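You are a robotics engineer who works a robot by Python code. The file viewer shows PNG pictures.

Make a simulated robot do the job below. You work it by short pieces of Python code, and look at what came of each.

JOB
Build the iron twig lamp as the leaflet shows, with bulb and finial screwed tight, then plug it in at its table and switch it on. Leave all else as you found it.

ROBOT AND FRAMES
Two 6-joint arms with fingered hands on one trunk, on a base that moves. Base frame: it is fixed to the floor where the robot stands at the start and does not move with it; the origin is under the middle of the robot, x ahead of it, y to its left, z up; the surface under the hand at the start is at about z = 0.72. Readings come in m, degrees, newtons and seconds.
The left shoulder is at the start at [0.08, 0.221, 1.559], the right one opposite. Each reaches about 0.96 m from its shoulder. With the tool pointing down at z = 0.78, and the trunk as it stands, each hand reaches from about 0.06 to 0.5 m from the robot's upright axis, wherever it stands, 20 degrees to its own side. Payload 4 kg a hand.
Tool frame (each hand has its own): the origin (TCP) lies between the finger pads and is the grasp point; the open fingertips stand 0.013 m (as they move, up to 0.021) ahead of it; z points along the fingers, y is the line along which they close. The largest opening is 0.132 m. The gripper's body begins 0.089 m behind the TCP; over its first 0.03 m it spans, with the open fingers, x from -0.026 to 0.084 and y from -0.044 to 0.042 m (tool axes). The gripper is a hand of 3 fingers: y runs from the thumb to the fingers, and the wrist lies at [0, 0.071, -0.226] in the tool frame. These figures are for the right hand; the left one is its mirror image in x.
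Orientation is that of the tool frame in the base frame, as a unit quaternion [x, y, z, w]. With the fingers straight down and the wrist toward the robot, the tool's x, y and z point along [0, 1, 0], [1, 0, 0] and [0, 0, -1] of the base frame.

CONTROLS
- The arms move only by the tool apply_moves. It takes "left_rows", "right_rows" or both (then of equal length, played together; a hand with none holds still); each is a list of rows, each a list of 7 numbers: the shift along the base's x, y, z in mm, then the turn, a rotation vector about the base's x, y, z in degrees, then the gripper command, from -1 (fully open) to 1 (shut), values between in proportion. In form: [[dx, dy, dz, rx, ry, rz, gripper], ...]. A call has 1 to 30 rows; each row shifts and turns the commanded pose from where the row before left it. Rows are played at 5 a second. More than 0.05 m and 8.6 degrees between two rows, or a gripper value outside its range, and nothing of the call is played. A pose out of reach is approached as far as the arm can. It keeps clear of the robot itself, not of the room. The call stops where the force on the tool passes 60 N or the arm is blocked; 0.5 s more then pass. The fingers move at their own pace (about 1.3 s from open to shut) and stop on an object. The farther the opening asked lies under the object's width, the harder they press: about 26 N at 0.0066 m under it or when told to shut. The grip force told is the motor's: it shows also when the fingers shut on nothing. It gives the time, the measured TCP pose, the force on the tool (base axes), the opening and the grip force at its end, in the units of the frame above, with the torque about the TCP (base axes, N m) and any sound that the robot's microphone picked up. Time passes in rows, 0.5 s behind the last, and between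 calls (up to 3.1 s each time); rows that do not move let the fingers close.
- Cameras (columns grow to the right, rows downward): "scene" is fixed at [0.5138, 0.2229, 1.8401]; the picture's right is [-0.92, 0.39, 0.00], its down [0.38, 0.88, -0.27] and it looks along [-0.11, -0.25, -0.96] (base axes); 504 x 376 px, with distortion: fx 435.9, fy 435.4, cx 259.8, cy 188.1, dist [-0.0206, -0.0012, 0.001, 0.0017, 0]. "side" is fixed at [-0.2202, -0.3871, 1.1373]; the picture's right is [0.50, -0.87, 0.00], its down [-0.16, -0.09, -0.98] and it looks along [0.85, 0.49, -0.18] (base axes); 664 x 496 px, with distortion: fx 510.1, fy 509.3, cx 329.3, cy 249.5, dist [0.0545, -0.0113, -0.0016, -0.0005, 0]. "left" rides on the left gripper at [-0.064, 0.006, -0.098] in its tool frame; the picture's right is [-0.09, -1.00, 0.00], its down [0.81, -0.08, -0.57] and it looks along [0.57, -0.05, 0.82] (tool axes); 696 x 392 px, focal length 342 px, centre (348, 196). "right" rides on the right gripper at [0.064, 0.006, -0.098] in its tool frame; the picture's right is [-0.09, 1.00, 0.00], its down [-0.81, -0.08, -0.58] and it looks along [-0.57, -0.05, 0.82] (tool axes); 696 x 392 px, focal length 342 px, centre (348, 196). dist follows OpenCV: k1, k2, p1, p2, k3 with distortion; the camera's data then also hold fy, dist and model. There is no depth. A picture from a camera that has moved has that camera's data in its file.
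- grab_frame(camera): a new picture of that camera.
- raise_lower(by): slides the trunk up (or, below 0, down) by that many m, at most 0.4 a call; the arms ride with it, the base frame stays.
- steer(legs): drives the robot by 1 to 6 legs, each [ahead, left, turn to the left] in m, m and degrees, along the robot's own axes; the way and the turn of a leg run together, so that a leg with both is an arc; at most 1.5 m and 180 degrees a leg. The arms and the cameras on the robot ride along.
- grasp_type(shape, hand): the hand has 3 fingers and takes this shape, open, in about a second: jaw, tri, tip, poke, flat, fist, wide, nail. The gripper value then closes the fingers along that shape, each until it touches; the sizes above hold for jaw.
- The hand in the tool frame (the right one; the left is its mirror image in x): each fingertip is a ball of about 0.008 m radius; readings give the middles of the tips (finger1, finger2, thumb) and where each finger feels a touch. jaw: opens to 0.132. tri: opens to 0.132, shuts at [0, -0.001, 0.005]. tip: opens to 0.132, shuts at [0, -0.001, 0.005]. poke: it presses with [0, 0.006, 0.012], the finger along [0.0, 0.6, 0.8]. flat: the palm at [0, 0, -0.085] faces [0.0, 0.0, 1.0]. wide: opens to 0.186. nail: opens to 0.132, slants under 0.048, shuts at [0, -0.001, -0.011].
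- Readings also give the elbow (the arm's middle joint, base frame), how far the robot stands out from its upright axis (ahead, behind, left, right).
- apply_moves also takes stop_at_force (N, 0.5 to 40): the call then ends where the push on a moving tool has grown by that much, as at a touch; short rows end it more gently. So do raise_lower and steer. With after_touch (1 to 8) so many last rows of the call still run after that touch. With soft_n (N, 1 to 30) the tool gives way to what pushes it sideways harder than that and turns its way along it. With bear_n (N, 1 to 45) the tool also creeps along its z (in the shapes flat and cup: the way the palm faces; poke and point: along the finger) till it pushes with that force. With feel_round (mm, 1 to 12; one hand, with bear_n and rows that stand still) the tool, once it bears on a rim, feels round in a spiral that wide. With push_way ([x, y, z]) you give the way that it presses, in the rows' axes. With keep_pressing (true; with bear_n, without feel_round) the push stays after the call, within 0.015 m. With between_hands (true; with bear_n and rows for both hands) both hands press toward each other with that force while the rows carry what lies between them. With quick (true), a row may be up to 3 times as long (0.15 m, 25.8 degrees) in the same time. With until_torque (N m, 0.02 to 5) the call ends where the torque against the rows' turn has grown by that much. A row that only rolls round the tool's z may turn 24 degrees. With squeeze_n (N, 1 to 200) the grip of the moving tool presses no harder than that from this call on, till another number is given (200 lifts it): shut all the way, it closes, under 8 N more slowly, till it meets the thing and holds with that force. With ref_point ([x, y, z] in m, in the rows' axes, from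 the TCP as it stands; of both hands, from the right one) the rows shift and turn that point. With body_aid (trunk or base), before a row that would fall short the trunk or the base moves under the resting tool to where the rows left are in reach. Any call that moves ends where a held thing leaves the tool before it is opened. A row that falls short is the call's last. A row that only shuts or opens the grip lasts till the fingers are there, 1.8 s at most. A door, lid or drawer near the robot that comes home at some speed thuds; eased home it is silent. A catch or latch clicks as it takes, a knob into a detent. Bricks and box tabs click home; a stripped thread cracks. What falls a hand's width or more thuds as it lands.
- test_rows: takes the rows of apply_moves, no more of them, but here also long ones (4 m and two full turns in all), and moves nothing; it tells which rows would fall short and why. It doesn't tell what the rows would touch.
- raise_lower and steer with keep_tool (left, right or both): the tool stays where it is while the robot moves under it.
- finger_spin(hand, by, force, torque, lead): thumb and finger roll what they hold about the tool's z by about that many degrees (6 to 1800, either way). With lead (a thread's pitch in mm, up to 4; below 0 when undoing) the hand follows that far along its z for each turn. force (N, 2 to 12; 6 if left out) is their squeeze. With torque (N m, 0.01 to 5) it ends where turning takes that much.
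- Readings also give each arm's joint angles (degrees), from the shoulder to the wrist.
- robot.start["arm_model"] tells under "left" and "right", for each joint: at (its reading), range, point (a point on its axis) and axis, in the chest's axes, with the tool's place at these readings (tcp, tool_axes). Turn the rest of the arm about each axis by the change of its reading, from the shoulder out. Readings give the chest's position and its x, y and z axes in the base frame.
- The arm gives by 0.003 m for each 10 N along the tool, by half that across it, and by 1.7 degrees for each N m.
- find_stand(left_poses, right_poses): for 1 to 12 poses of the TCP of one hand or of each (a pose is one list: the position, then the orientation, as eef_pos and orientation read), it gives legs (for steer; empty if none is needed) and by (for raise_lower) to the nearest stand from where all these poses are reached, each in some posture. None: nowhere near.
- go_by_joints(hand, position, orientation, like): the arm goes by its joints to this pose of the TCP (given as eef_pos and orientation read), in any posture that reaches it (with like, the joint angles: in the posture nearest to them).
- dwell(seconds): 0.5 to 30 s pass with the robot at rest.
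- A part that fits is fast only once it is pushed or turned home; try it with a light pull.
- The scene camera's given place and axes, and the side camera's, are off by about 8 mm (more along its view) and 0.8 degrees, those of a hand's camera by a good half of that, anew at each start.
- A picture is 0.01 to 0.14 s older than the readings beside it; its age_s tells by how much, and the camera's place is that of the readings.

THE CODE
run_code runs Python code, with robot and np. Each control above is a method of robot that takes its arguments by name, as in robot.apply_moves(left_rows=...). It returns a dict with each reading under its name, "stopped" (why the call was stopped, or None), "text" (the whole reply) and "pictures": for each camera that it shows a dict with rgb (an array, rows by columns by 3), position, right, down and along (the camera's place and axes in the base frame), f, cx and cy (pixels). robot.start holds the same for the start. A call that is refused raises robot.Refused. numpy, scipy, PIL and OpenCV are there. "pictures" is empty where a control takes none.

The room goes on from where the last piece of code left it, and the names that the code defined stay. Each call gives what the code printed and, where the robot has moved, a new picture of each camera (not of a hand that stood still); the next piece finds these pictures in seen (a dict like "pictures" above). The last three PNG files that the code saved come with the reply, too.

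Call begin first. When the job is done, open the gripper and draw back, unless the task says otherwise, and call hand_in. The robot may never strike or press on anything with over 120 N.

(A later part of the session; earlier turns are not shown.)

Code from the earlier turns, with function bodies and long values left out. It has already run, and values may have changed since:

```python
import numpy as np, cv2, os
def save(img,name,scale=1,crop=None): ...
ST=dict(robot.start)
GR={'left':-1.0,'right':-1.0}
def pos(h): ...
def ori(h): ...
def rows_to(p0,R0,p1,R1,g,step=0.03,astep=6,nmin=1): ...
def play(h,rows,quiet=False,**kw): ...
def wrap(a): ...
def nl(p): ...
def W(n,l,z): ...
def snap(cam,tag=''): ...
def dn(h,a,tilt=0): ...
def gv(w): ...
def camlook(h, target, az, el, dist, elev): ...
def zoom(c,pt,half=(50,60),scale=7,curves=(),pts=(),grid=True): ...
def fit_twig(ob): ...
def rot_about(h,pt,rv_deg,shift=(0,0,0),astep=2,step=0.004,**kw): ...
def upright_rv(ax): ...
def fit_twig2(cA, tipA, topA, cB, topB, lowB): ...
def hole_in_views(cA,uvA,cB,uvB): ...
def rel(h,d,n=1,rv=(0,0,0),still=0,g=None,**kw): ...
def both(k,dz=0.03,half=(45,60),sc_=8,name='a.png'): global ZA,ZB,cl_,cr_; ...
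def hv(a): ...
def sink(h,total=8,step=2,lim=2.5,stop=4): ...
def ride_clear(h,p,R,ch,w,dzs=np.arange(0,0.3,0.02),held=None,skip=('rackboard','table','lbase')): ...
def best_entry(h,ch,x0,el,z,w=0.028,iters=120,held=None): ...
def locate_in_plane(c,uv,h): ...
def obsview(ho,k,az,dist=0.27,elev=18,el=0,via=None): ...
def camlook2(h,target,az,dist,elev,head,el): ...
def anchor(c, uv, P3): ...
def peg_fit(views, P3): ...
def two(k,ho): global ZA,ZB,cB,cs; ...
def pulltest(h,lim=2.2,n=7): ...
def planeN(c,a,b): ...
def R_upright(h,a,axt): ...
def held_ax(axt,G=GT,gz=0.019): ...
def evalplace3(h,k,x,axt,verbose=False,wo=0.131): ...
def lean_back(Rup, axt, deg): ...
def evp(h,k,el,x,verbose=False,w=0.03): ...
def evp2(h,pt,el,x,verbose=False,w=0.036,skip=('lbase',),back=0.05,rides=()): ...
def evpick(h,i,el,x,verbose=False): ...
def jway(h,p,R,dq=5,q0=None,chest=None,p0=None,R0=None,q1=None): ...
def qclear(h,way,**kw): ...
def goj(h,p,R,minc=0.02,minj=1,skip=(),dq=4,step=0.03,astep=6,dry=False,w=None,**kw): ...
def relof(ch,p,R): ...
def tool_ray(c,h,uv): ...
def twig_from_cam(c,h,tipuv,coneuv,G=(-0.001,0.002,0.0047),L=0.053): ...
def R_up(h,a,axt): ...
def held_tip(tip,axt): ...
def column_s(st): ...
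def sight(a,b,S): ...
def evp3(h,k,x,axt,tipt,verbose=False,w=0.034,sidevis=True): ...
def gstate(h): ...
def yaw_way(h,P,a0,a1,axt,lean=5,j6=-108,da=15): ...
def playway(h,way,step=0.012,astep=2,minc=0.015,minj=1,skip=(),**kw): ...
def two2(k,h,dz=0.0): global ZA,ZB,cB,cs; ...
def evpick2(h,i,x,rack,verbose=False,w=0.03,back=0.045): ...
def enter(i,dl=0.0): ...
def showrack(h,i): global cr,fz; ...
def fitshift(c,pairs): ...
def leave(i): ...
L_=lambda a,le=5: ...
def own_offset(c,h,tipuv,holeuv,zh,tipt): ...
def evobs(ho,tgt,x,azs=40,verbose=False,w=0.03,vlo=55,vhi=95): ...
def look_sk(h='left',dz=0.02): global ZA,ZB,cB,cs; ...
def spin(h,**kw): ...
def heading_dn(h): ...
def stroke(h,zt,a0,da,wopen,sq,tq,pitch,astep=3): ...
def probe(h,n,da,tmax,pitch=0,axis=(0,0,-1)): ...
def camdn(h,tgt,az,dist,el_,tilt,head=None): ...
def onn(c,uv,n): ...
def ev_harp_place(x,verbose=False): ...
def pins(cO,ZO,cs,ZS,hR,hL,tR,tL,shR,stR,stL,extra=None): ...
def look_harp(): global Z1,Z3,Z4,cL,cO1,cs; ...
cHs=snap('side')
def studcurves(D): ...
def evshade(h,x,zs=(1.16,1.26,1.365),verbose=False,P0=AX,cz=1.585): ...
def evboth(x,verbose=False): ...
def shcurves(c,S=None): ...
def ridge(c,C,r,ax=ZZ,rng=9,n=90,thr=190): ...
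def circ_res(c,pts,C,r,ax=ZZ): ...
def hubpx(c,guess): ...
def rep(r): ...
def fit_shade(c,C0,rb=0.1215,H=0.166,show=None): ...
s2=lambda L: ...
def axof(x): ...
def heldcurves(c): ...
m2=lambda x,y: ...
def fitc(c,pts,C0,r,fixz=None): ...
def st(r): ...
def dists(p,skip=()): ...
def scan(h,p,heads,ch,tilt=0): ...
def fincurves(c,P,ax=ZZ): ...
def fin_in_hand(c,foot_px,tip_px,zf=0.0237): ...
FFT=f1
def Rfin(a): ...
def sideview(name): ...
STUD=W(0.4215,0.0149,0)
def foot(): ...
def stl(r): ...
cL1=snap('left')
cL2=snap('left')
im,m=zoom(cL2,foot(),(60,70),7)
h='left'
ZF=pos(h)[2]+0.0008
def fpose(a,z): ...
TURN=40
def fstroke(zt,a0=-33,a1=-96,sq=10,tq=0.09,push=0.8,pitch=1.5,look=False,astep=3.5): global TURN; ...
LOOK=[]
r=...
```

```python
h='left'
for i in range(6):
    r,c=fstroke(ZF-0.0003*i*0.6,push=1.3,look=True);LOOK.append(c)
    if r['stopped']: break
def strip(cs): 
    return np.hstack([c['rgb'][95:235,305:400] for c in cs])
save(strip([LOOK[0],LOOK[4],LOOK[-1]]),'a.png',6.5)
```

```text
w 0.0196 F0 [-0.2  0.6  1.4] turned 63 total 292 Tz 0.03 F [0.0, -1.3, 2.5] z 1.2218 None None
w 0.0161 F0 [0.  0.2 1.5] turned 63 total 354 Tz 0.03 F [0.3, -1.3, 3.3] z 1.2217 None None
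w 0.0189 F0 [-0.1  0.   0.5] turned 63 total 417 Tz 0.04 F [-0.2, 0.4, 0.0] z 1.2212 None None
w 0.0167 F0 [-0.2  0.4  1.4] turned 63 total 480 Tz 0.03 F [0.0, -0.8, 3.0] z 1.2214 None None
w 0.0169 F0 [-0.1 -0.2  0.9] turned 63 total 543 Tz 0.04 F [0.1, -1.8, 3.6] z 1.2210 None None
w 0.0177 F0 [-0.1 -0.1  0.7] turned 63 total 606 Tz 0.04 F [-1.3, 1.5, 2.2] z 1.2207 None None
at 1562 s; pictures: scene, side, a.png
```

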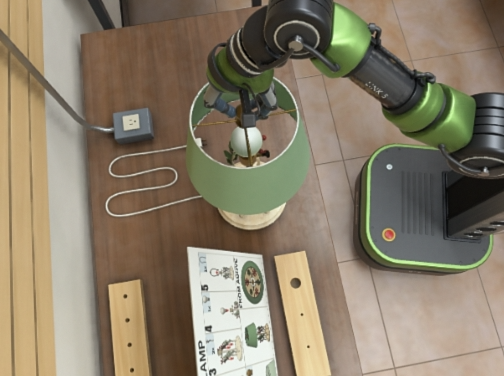

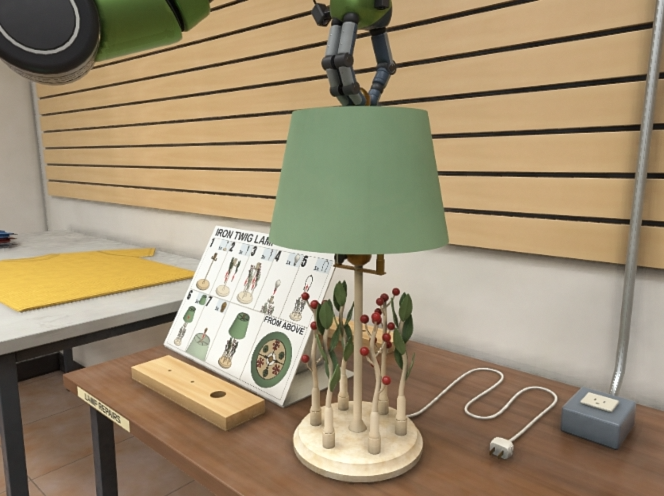

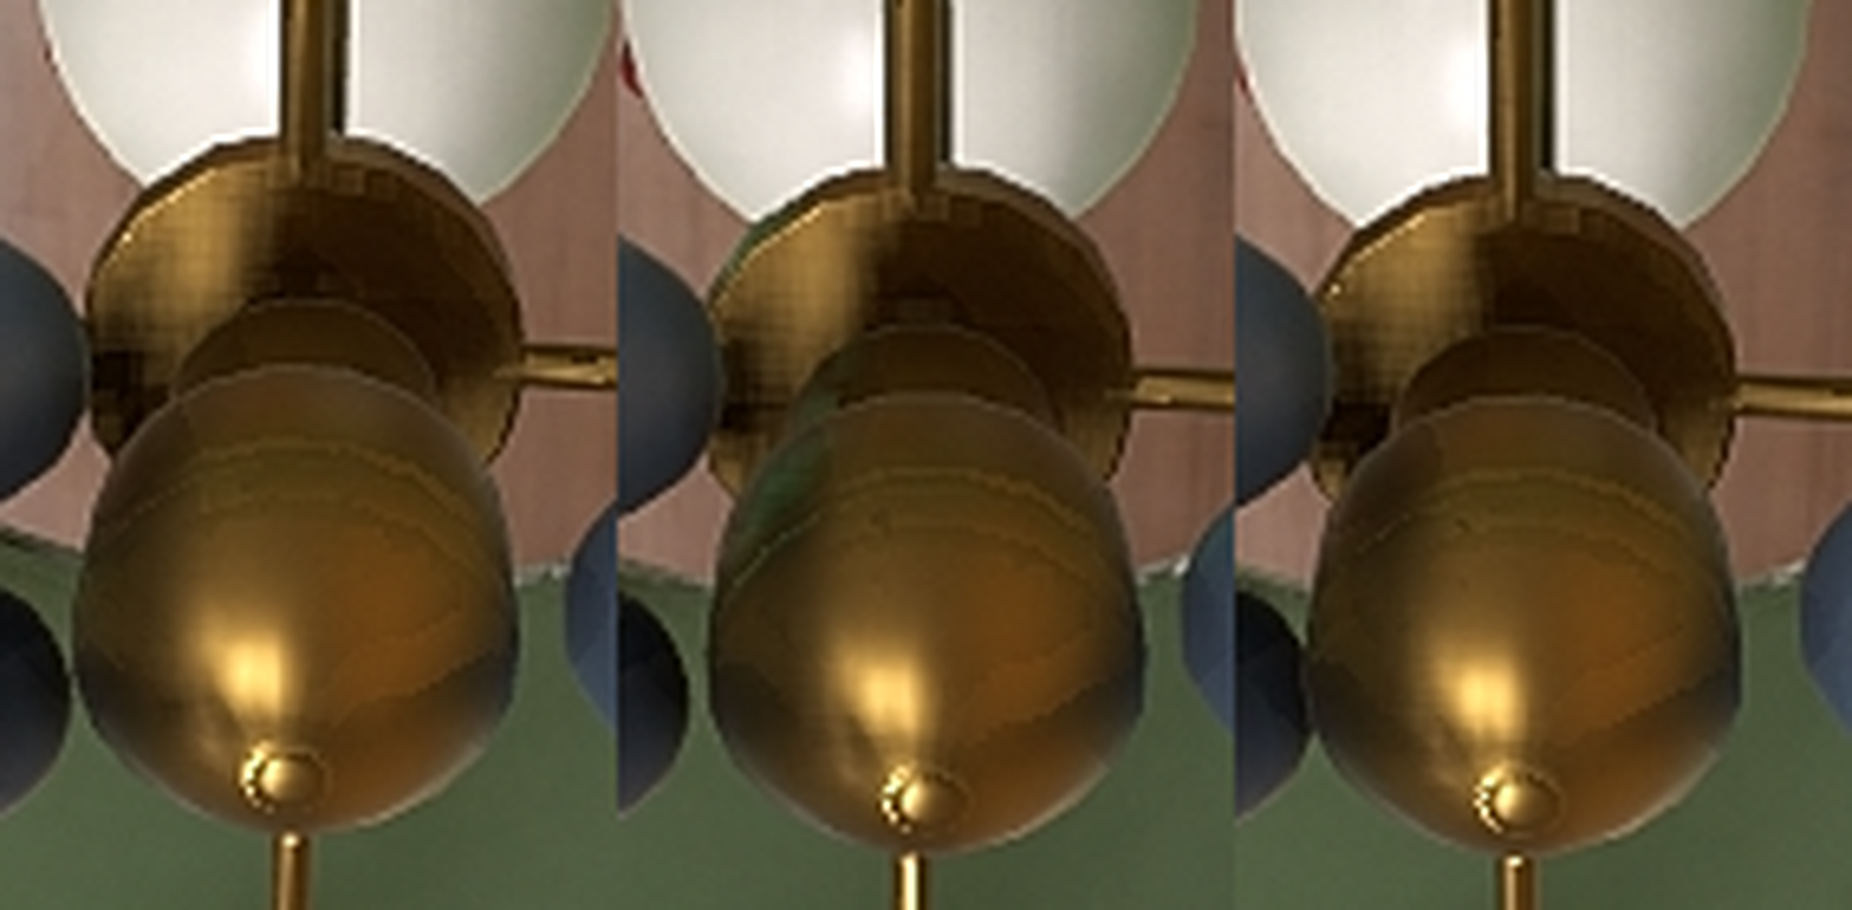

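```python
h='left'
for i in range(10):
    r,c=fstroke(ZF-0.00095*TURN/360,push=1.0,pitch=1.0,look=True);LOOK.append(c)
    if r['stopped']: break
save(strip([LOOK[0],LOOK[8],LOOK[-1]]),'a.png',6.5)
```

```text
w 0.0178 F0 [0.2 0.7 0.9] turned 63 total 668 Tz 0.02 F [0.3, 0.0, 0.2] z 1.2202 None None
w 0.0166 F0 [0.2 0.5 1. ] turned 63 total 731 Tz 0.08 F [-0.2, -0.4, 1.3] z 1.2204 None None
w 0.0177 F0 [-0.3  0.4  1.4] turned 63 total 794 Tz 0.02 F [0.1, -0.6, 1.8] z 1.2187 None None
w 0.0181 F0 [-0.3  0.5  1.2] turned 63 total 857 Tz 0.02 F [0.4, 0.1, 1.3] z 1.2190 None None
w 0.017 F0 [0.2 0.9 1.2] turned 63 total 919 Tz 0.03 F [-0.7, 0.9, 0.2] z 1.2207 None None
w 0.0179 F0 [-0.   0.5 -0. ] turned 63 total 983 Tz 0.02 F [-0.3, -0.8, -0.2] z 1.2201 None None
w 0.0173 F0 [-0.   0.8  1. ] turned 63 total 1045 Tz 0.01 F [0.8, -0.4, 2.4] z 1.2191 None None
w 0.0176 F0 [0.2 0.4 1.7] turned 63 total 1108 Tz 0.01 F [0.3, -0.5, 0.3] z 1.2197 None None
w 0.0187 F0 [-0.2  0.7  0.6] turned 63 total 1171 Tz 0.01 F [-0.8, -1.2, 0.0] z 1.2180 None None
w 0.0185 F0 [-0.3 -0.7  1.4] turned 63 total 1234 Tz 0.03 F [0.4, -0.5, -0.2] z 1.2190 None None
at 1663 s; pictures: scene, side, a.png
```

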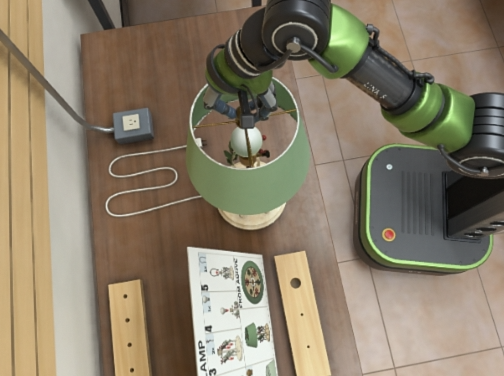

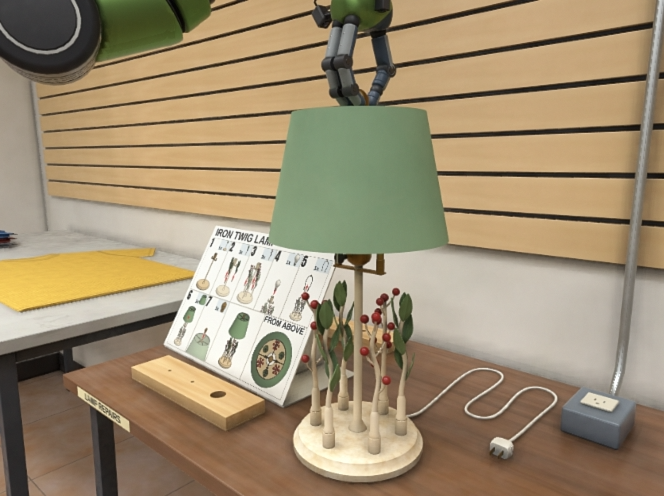

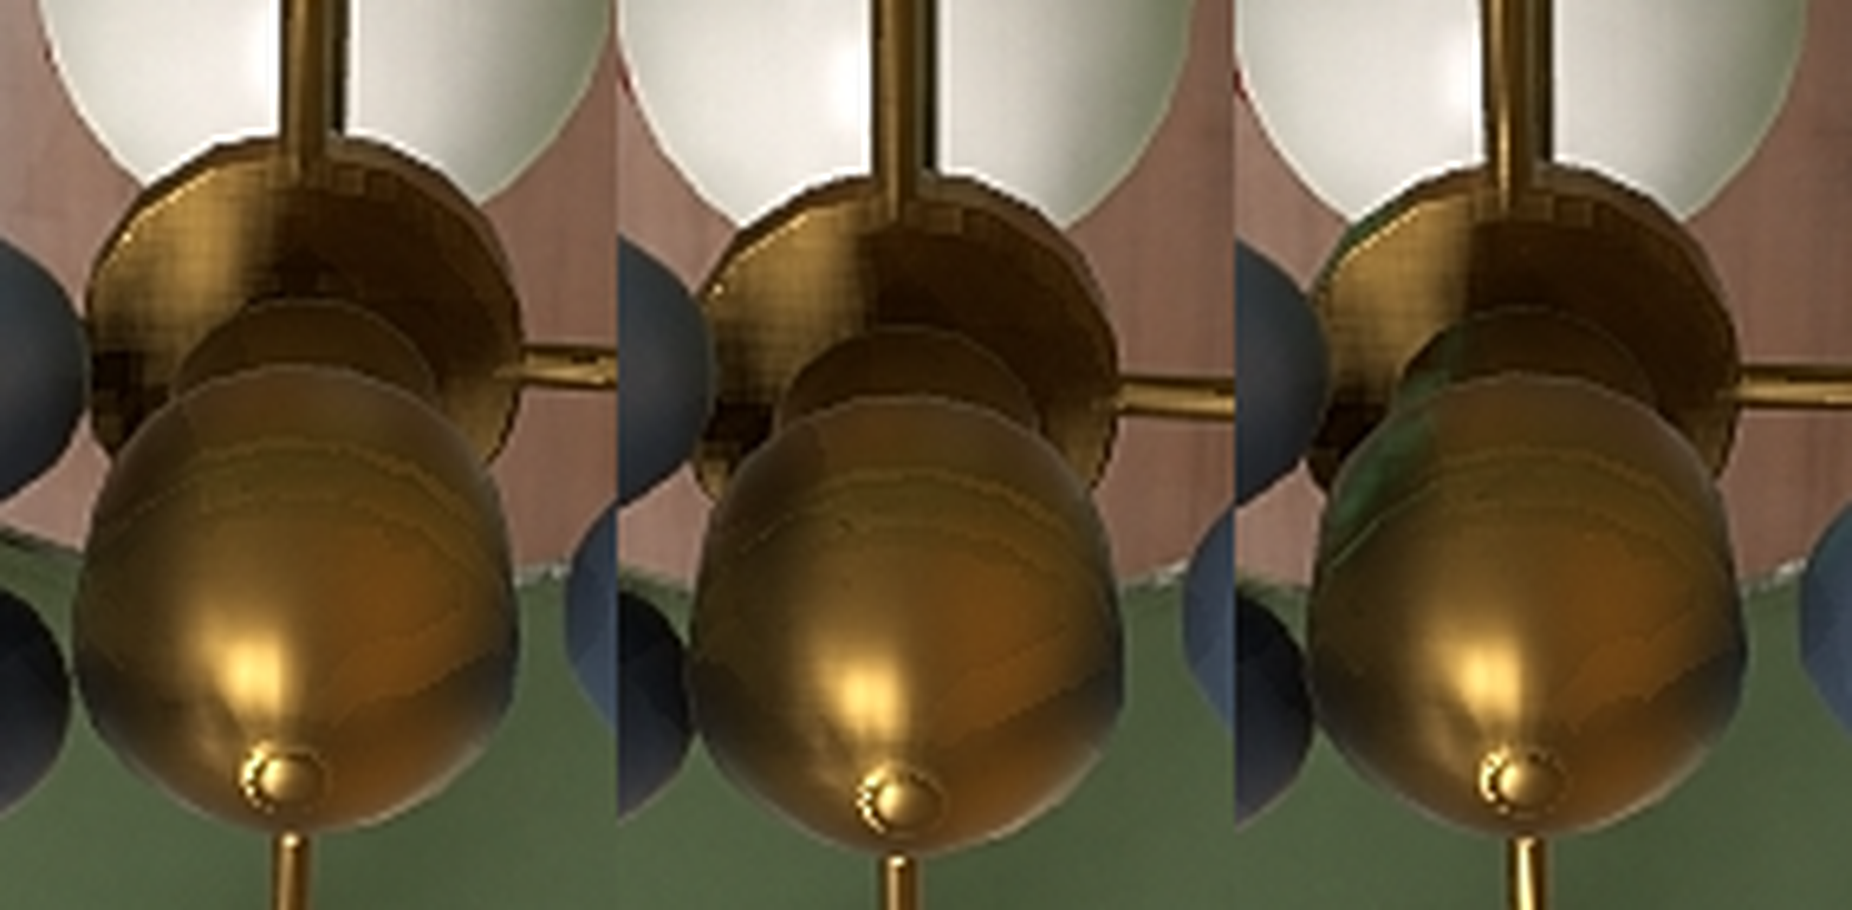

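```python
h='left'
for i in range(8):
    r,c=fstroke(ZF-0.00095*TURN/360,push=1.0,pitch=1.0,look=True);LOOK.append(c)
    if r['stopped'] or r['left_torque'][2]>0.09: break
save(strip([LOOK[0],LOOK[18],LOOK[-1]]),'a.png',6.5)
```

```text
w 0.0184 F0 [0.4 0.9 1.3] turned 63 total 1297 Tz 0.06 F [0.6, 1.5, 2.7] z 1.2185 None None
w 0.0158 F0 [0.1 0.3 1. ] turned 63 total 1359 Tz 0.0 F [0.2, -0.5, 2.5] z 1.2179 None None
w 0.0167 F0 [0.4 0.6 1.2] turned 63 total 1422 Tz 0.03 F [-1.1, -0.8, 0.3] z 1.2193 None None
w 0.0155 F0 [0.  0.9 1.2] turned 63 total 1485 Tz 0.04 F [-0.2, 0.1, 2.0] z 1.2165 None None
w 0.0167 F0 [1.4 0.4 1.1] turned 17 total 1502 Tz 0.06 F [-0.3, -0.5, 0.2] z 1.2184 stopped in row 6 (left hand): the torque grew by the amount asked; the commanded pose is now the measured one None
at 1713 s; pictures: scene, left, side, a.png
```

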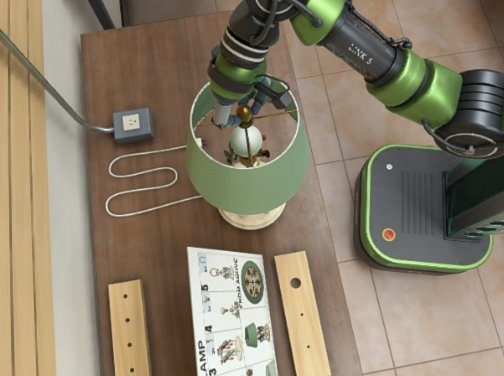

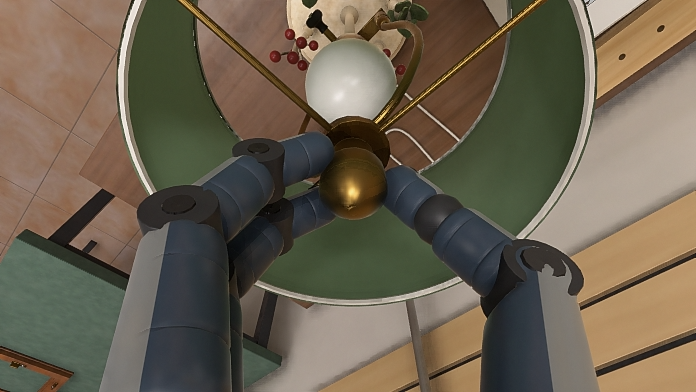

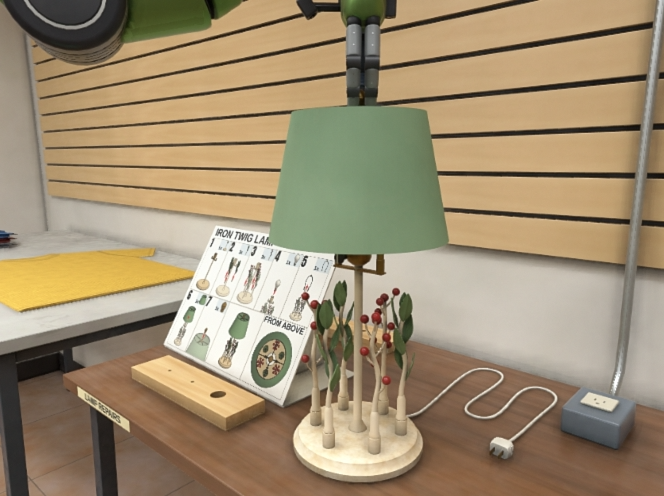

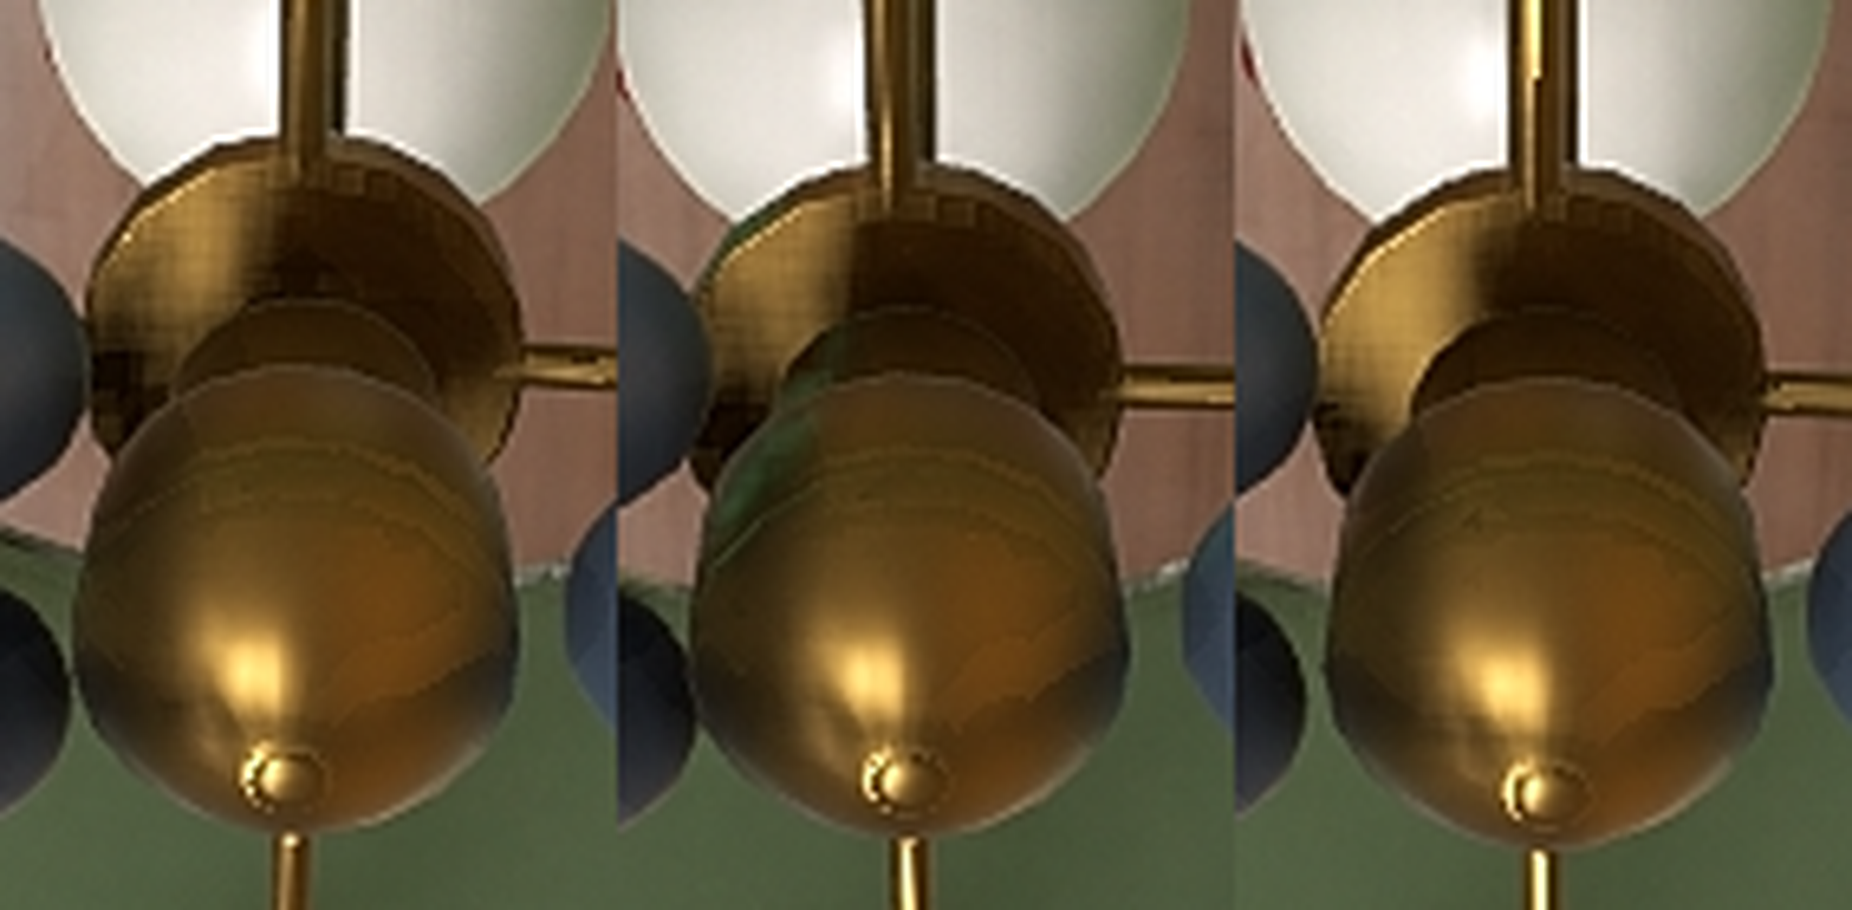

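```python
h='left'
cs0=snap('side');cc0=snap('scene')
r=rel(h,(0,0,0),1,g=1,still=2,squeeze_n=18,quiet=True);gstate(h)
r=probe(h,10,2,0.2,pitch=1.0)
```

```text
left 0.017 18.3 [[-0.0094, 0.0119, 0.0053], [0.0076, 0.0094, 0.0048], [-0.001, -0.0111, 0.0026]]
ang 1.7 tq 0.06 [1.3, -0.4, 1.0] 0.017 None None
ang 3.7 tq 0.12 [-1.3, -0.1, -1.3] 0.017 None None
ang 5.5 tq 0.08 [-2.0, 0.2, -0.5] 0.0173 None None
ang 7.8 tq 0.12 [-0.2, -2.0, 0.9] 0.0172 None None
ang 9.5 tq 0.10 [-2.3, -1.1, -1.1] 0.0172 None None
ang 11.8 tq 0.13 [-1.3, -1.4, -0.2] 0.0173 None None
ang 13.5 tq 0.15 [-2.1, -0.4, 0.1] 0.0173 None None
ang 15.8 tq 0.15 [-0.2, 0.7, -0.7] 0.0173 pop None
ang 17.6 tq 0.12 [-1.5, -0.1, 0.6] 0.0173 None None
ang 19.7 tq 0.14 [0.0, 0.1, 0.4] 0.0173 None None
at 1721 s; pictures: scene, left, side
```

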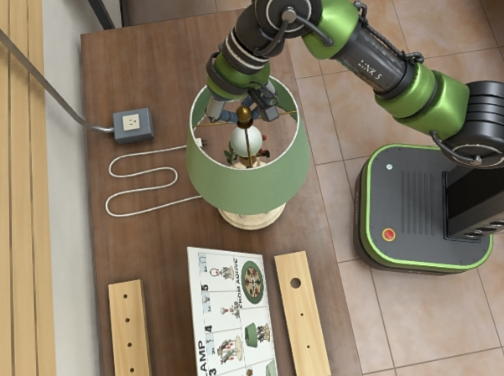

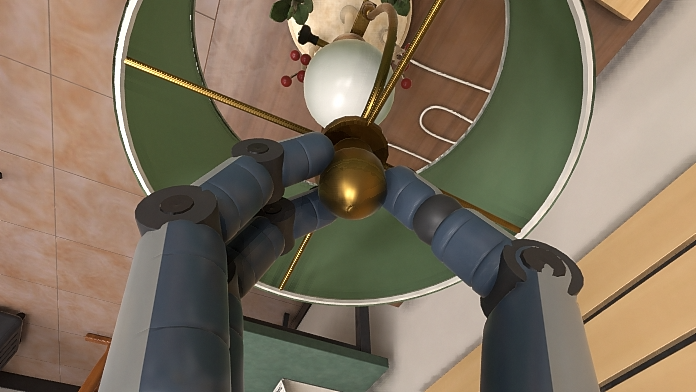

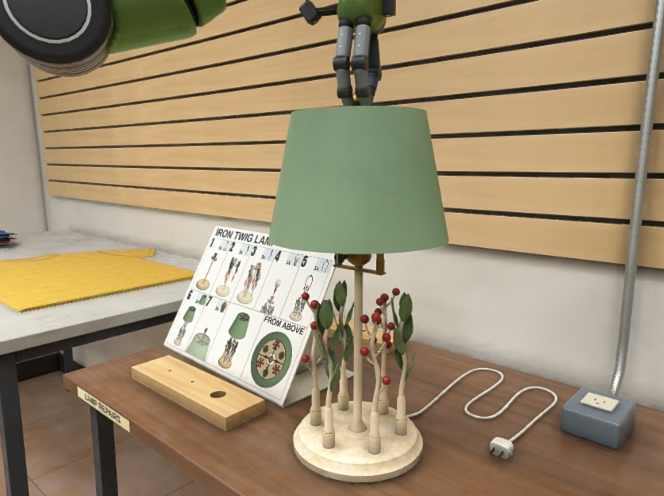

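```python
h='left'
r=rel(h,(0,0,0),1,g=1,still=2,squeeze_n=26,quiet=True);gstate(h);print(r['left_fingertips'],heading_dn(h))
r=probe(h,12,2,0.26,pitch=1.0);gstate(h);print(r['left_fingertips'],heading_dn(h))
```

```text
left 0.0172 25.9 [[-0.0094, 0.0125, 0.004], [0.0079, 0.0093, 0.0036], [-0.0004, -0.0108, 0.0031]]
[[-0.0114, 0.0161, 0.0044], [0.0115, 0.0119, 0.005], [-0.0007, -0.0168, 0.0031]] -70.19119087678865
ang 1.9 tq 0.14 [-0.7, 0.1, 0.1] 0.0172 None None
ang 4.2 tq 0.11 [0.2, -0.6, -0.1] 0.0172 None None
ang 5.8 tq 0.09 [-1.0, 0.0, 0.1] 0.0172 None None
ang 8.1 tq 0.06 [-0.5, 0.0, -0.4] 0.0172 None None
ang 10.0 tq 0.12 [0.4, -0.1, 0.2] 0.0172 None None
ang 12.0 tq 0.04 [-0.1, 0.3, 0.2] 0.0172 None None
ang 14.3 tq 0.07 [-0.3, 0.0, -0.4] 0.0172 None None
ang 16.2 tq 0.04 [-0.6, -0.5, -0.2] 0.0172 None None
ang 18.0 tq 0.07 [-0.5, -0.4, -0.8] 0.0173 None None
ang 19.9 tq 0.16 [-0.7, -0.8, -0.8] 0.0173 None None
ang 21.9 tq 0.19 [0.0, -0.8, 0.0] 0.0173 None None
ang 23.9 tq 0.14 [-0.7, -1.0, 0.0] 0.0173 None None
left 0.0173 26.4 [[-0.0093, 0.0119, 0.0046], [0.0082, 0.008, 0.0028], [0.0, -0.0111, 0.003]]
[[-0.0114, 0.0161, 0.0044], [0.0115, 0.0119, 0.005], [-0.0007, -0.0168, 0.0031]] -94.08581162480516
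at 1731 s; pictures: scene, left, side
```

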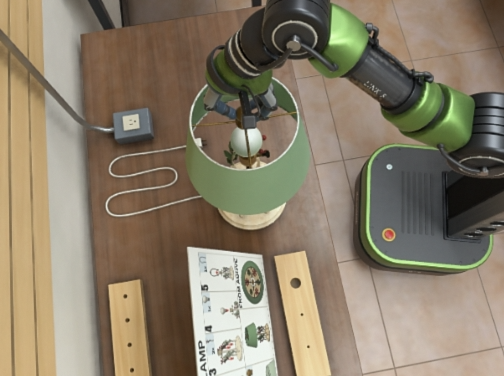

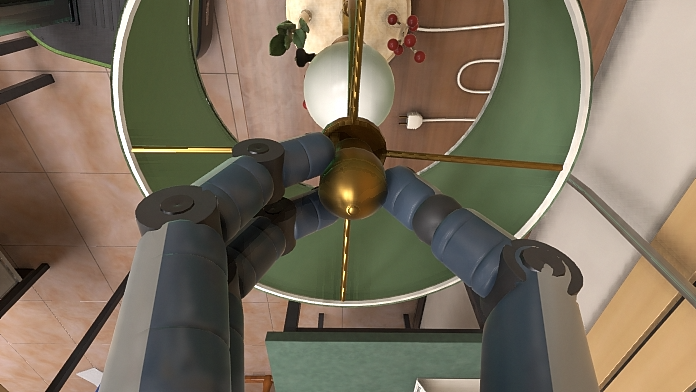

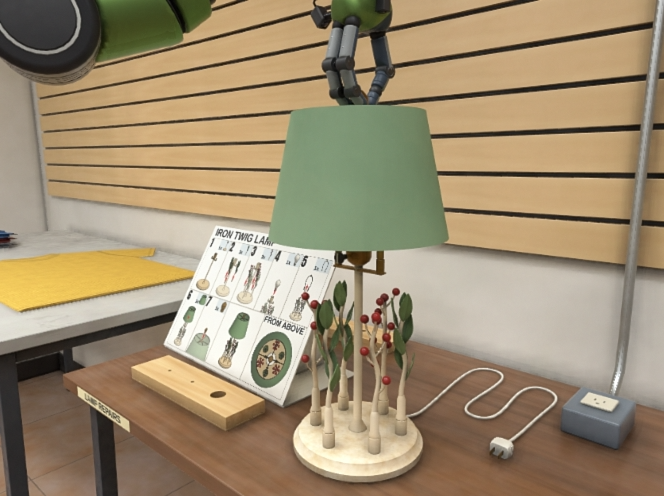

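```python
cs1=snap('side');cc1=snap('scene');cl1=snap('left')
save(np.hstack([c['rgb'][70:310,260:460] for c in (cs0,cs1)]),'a.png',4.5)
d=np.abs(cs0['rgb'].astype(int)-cs1['rgb'].astype(int)).max(2)
save(np.clip(d*3,0,255)[60:490,240:480],'b.png',2.5)
save(np.hstack([c['rgb'][55:240,170:325] for c in (cc0,cc1)]),'c.png',5.5)
```

```text
at 1731 s; pictures: a.png, b.png, c.png
```

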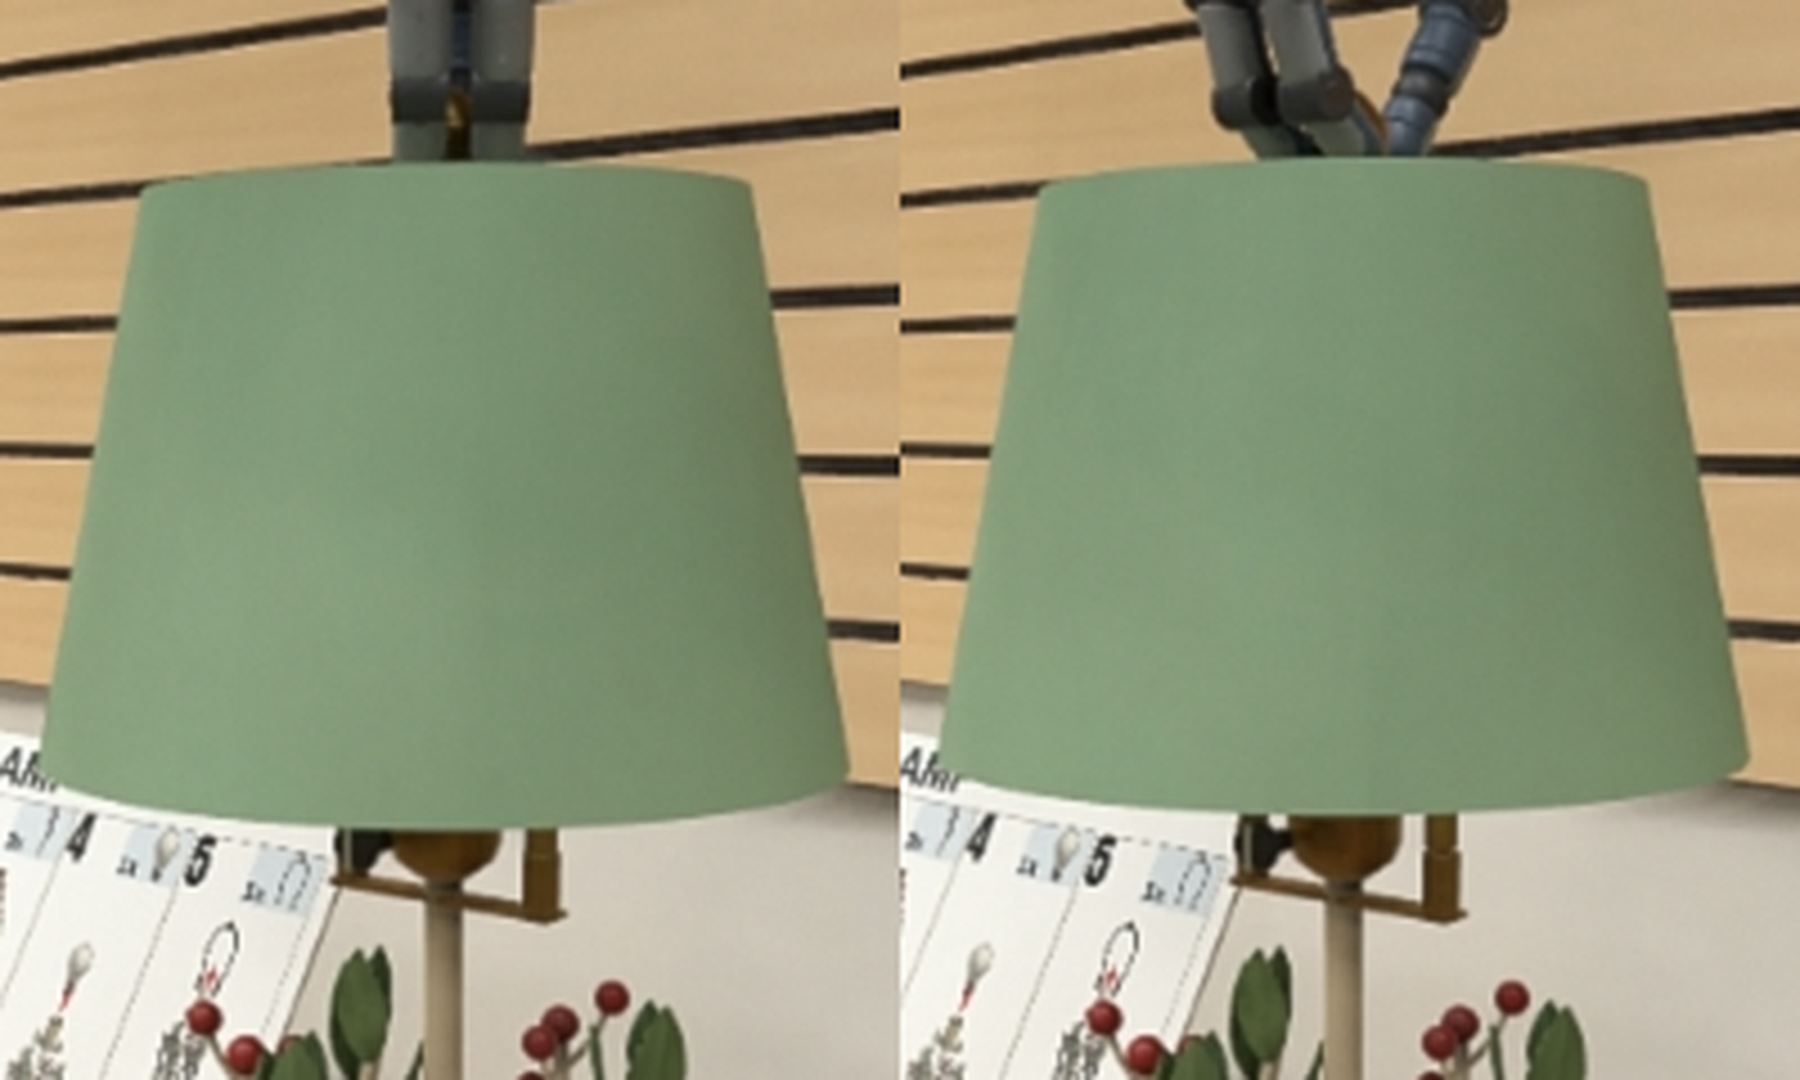

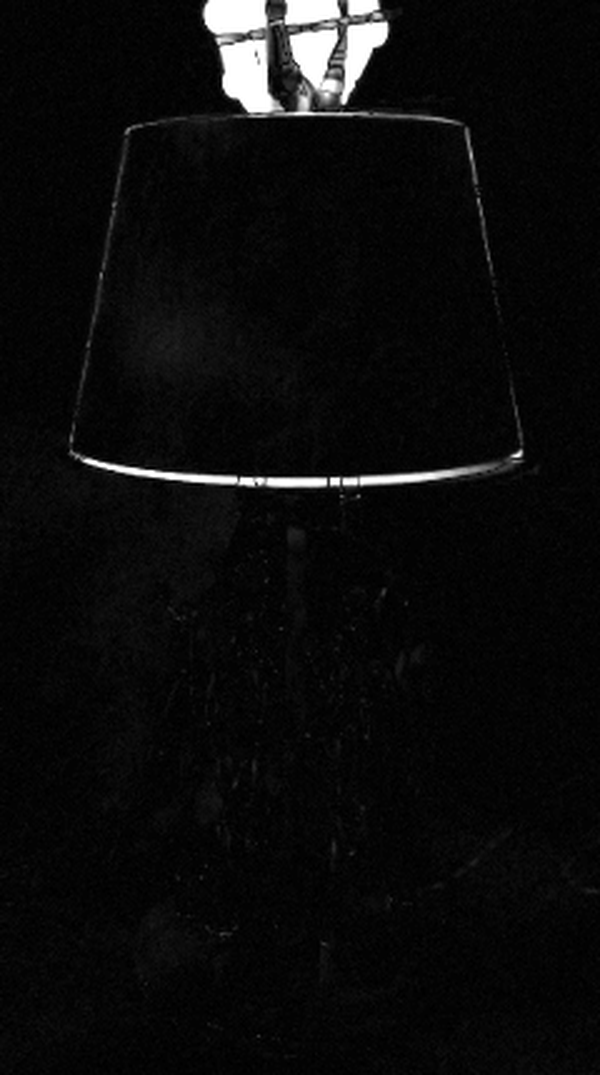

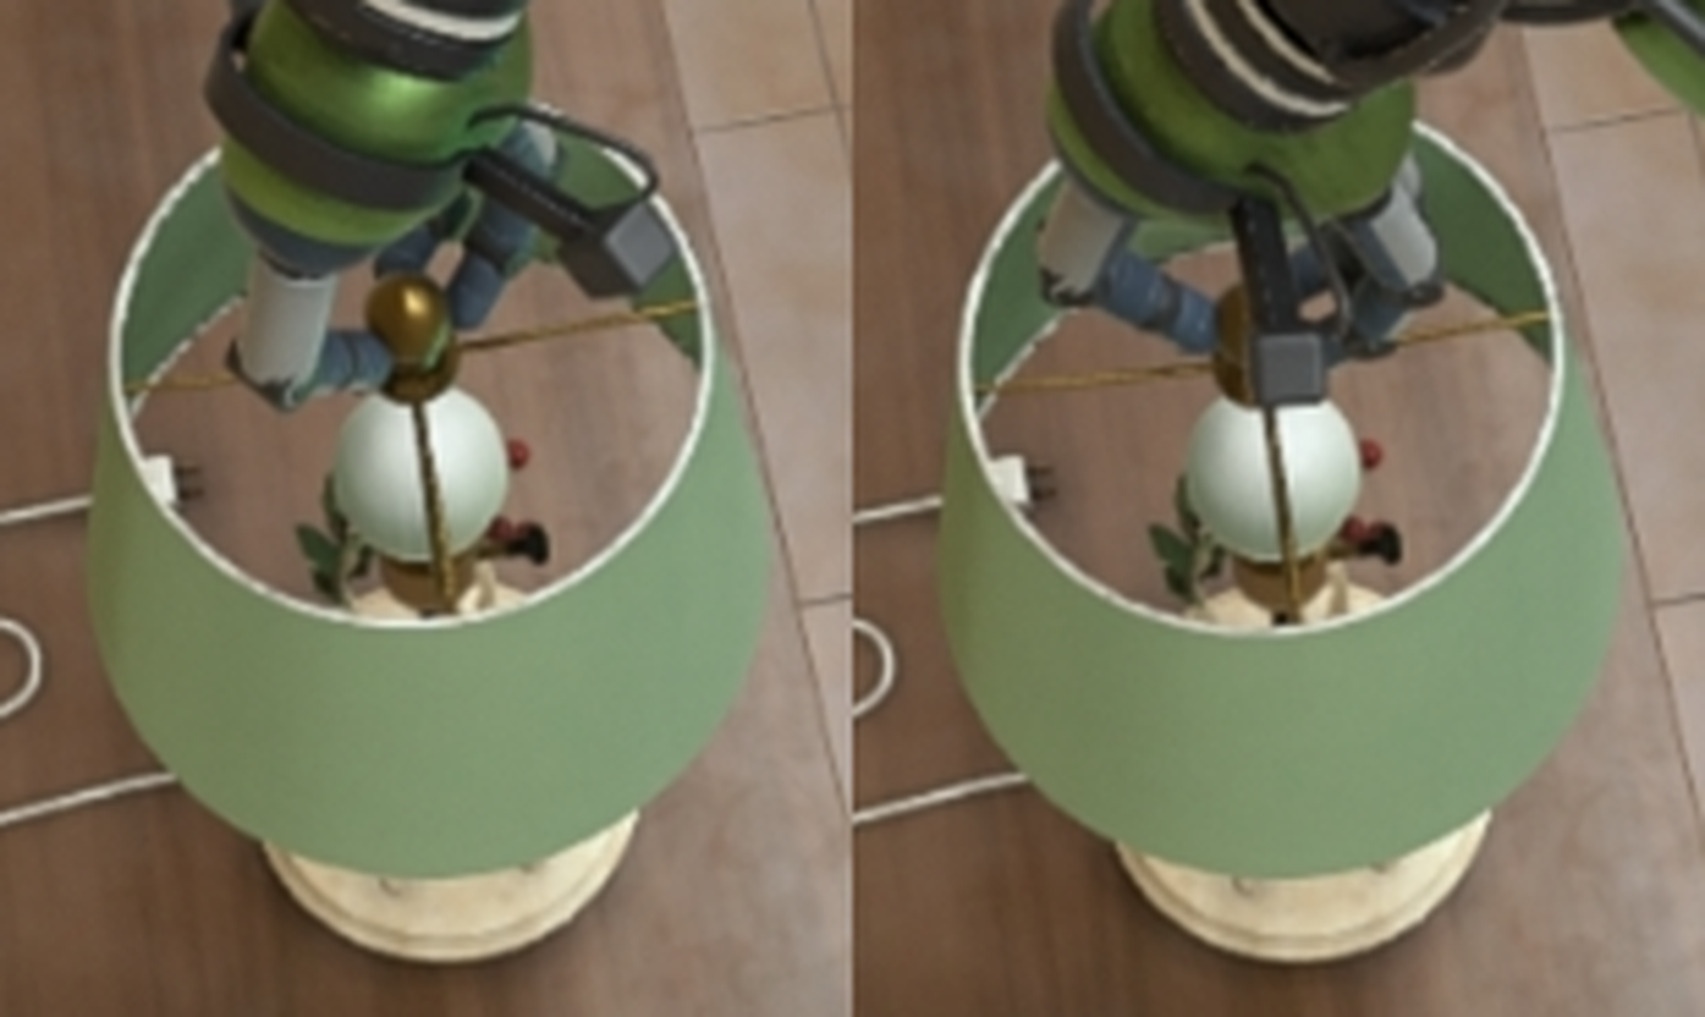

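```python
def avg(cam,n=6): return np.mean([snap(cam)['rgb'].astype(float) for _ in range(n)],0)
A1=avg('side',3)
ims=[x[240:285,328:392] for x in (cHs['rgb'],cs0['rgb'],A1)]
save(np.vstack([np.hstack(ims)]),'a.png',10)
g=lambda x: np.clip((x/255.)**0.6*255,0,255)
save(np.hstack([g(x[248:280,370:390]) for x in (cHs['rgb'],cs0['rgb'],A1)]),'b.png',28)
save(g(cl1['rgb'][0:130,290:420]),'c.png',7)
```

```text
at 1731 s; pictures: a.png, b.png, c.png
```

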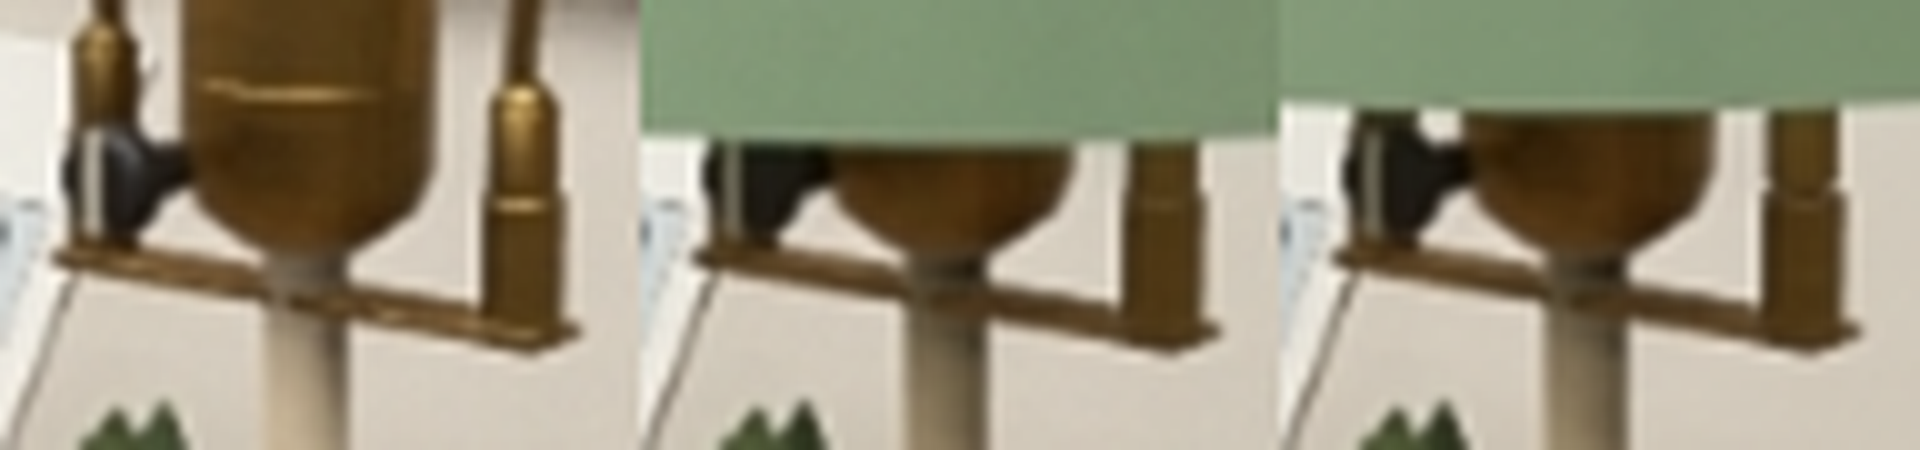

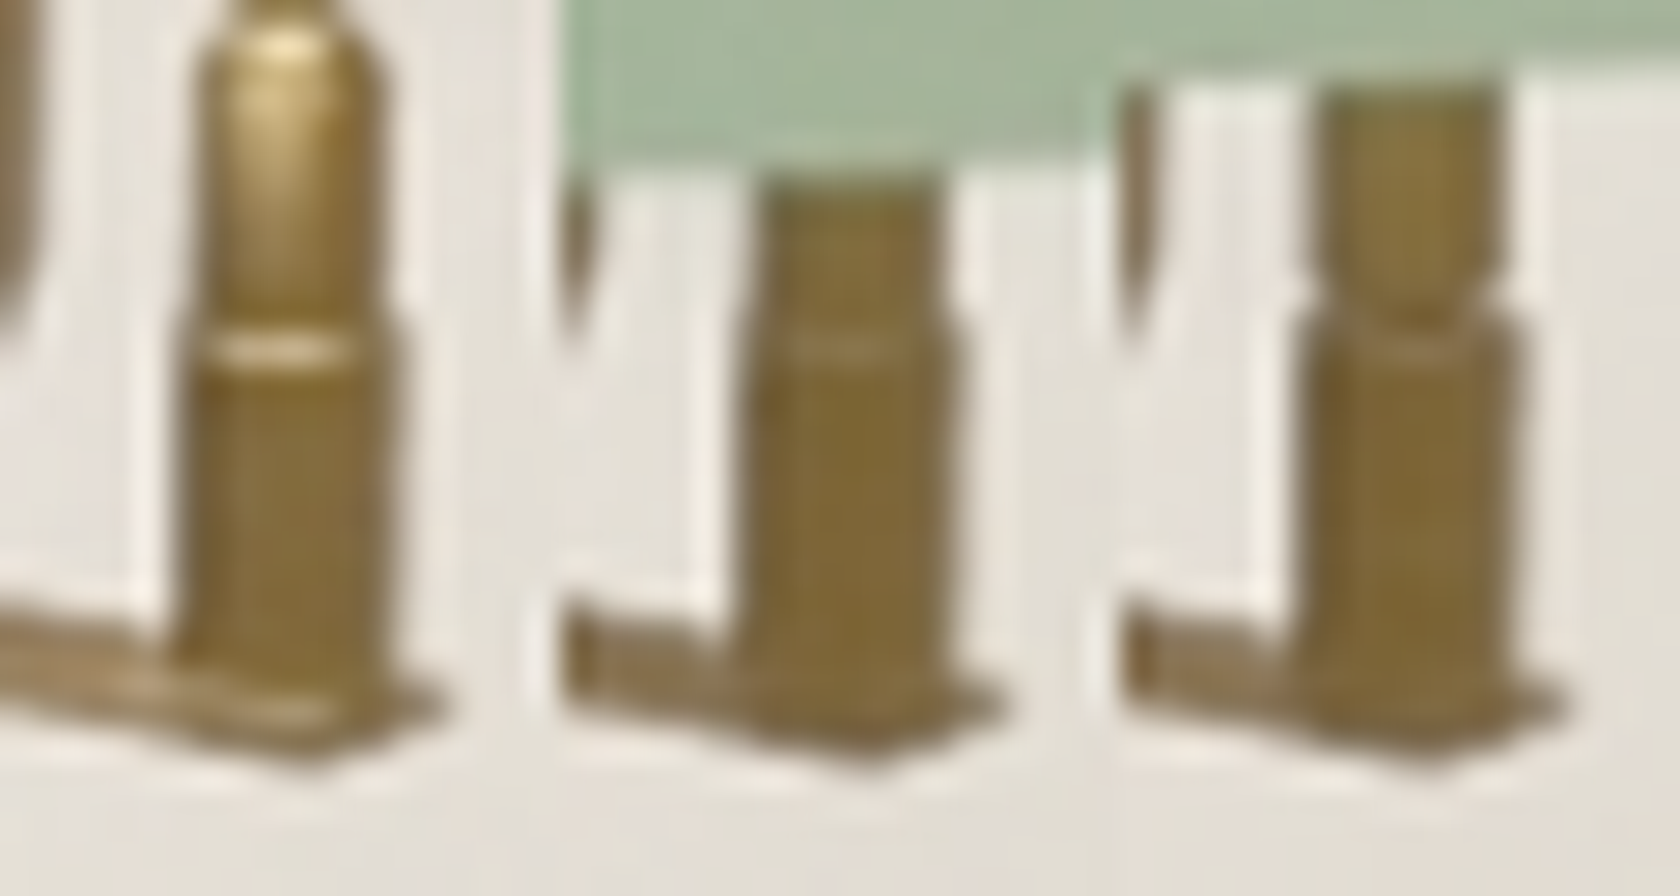

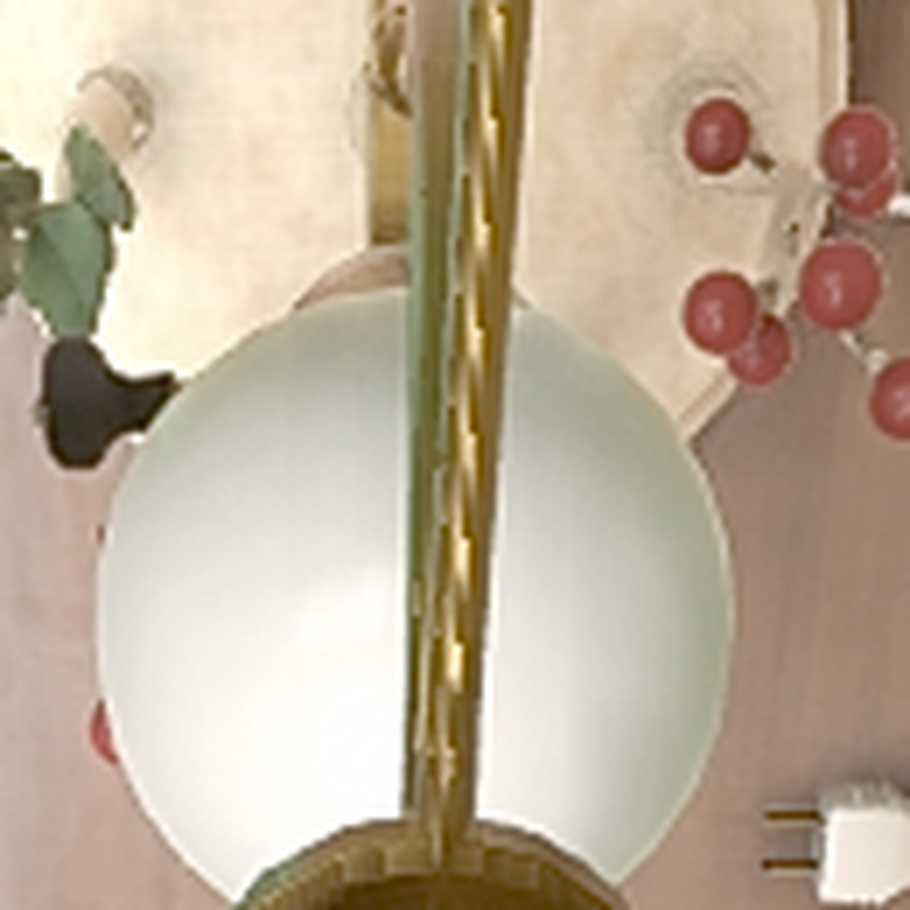

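```python
h='left'
print(nl(pos(h)),nl(fpose(heading_dn(h),0)[0]))
r=rel(h,(0,0,0),1,g=gv(0.032),still=4,quiet=True);print(r.get('heard'),r.get('left_mean force'))
def sleeve(ims,name): save(np.hstack([g(x[244:280,366:392]) for x in ims]),name,1900/26/len(ims) if len(ims)>3 else 22)
cs2=snap('side');cl2=snap('left')
sleeve([cs0['rgb'],A1,cs2['rgb']],'a.png')
save(strip([LOOK[-1],cl2]),'b.png',6.5)
```

```text
[0.4236 0.0161 1.218 ] [0.423  0.0148 0.    ]
None [-0.09, -0.15, -0.54]
at 1734 s; pictures: scene, left, side, a.png, b.png
```

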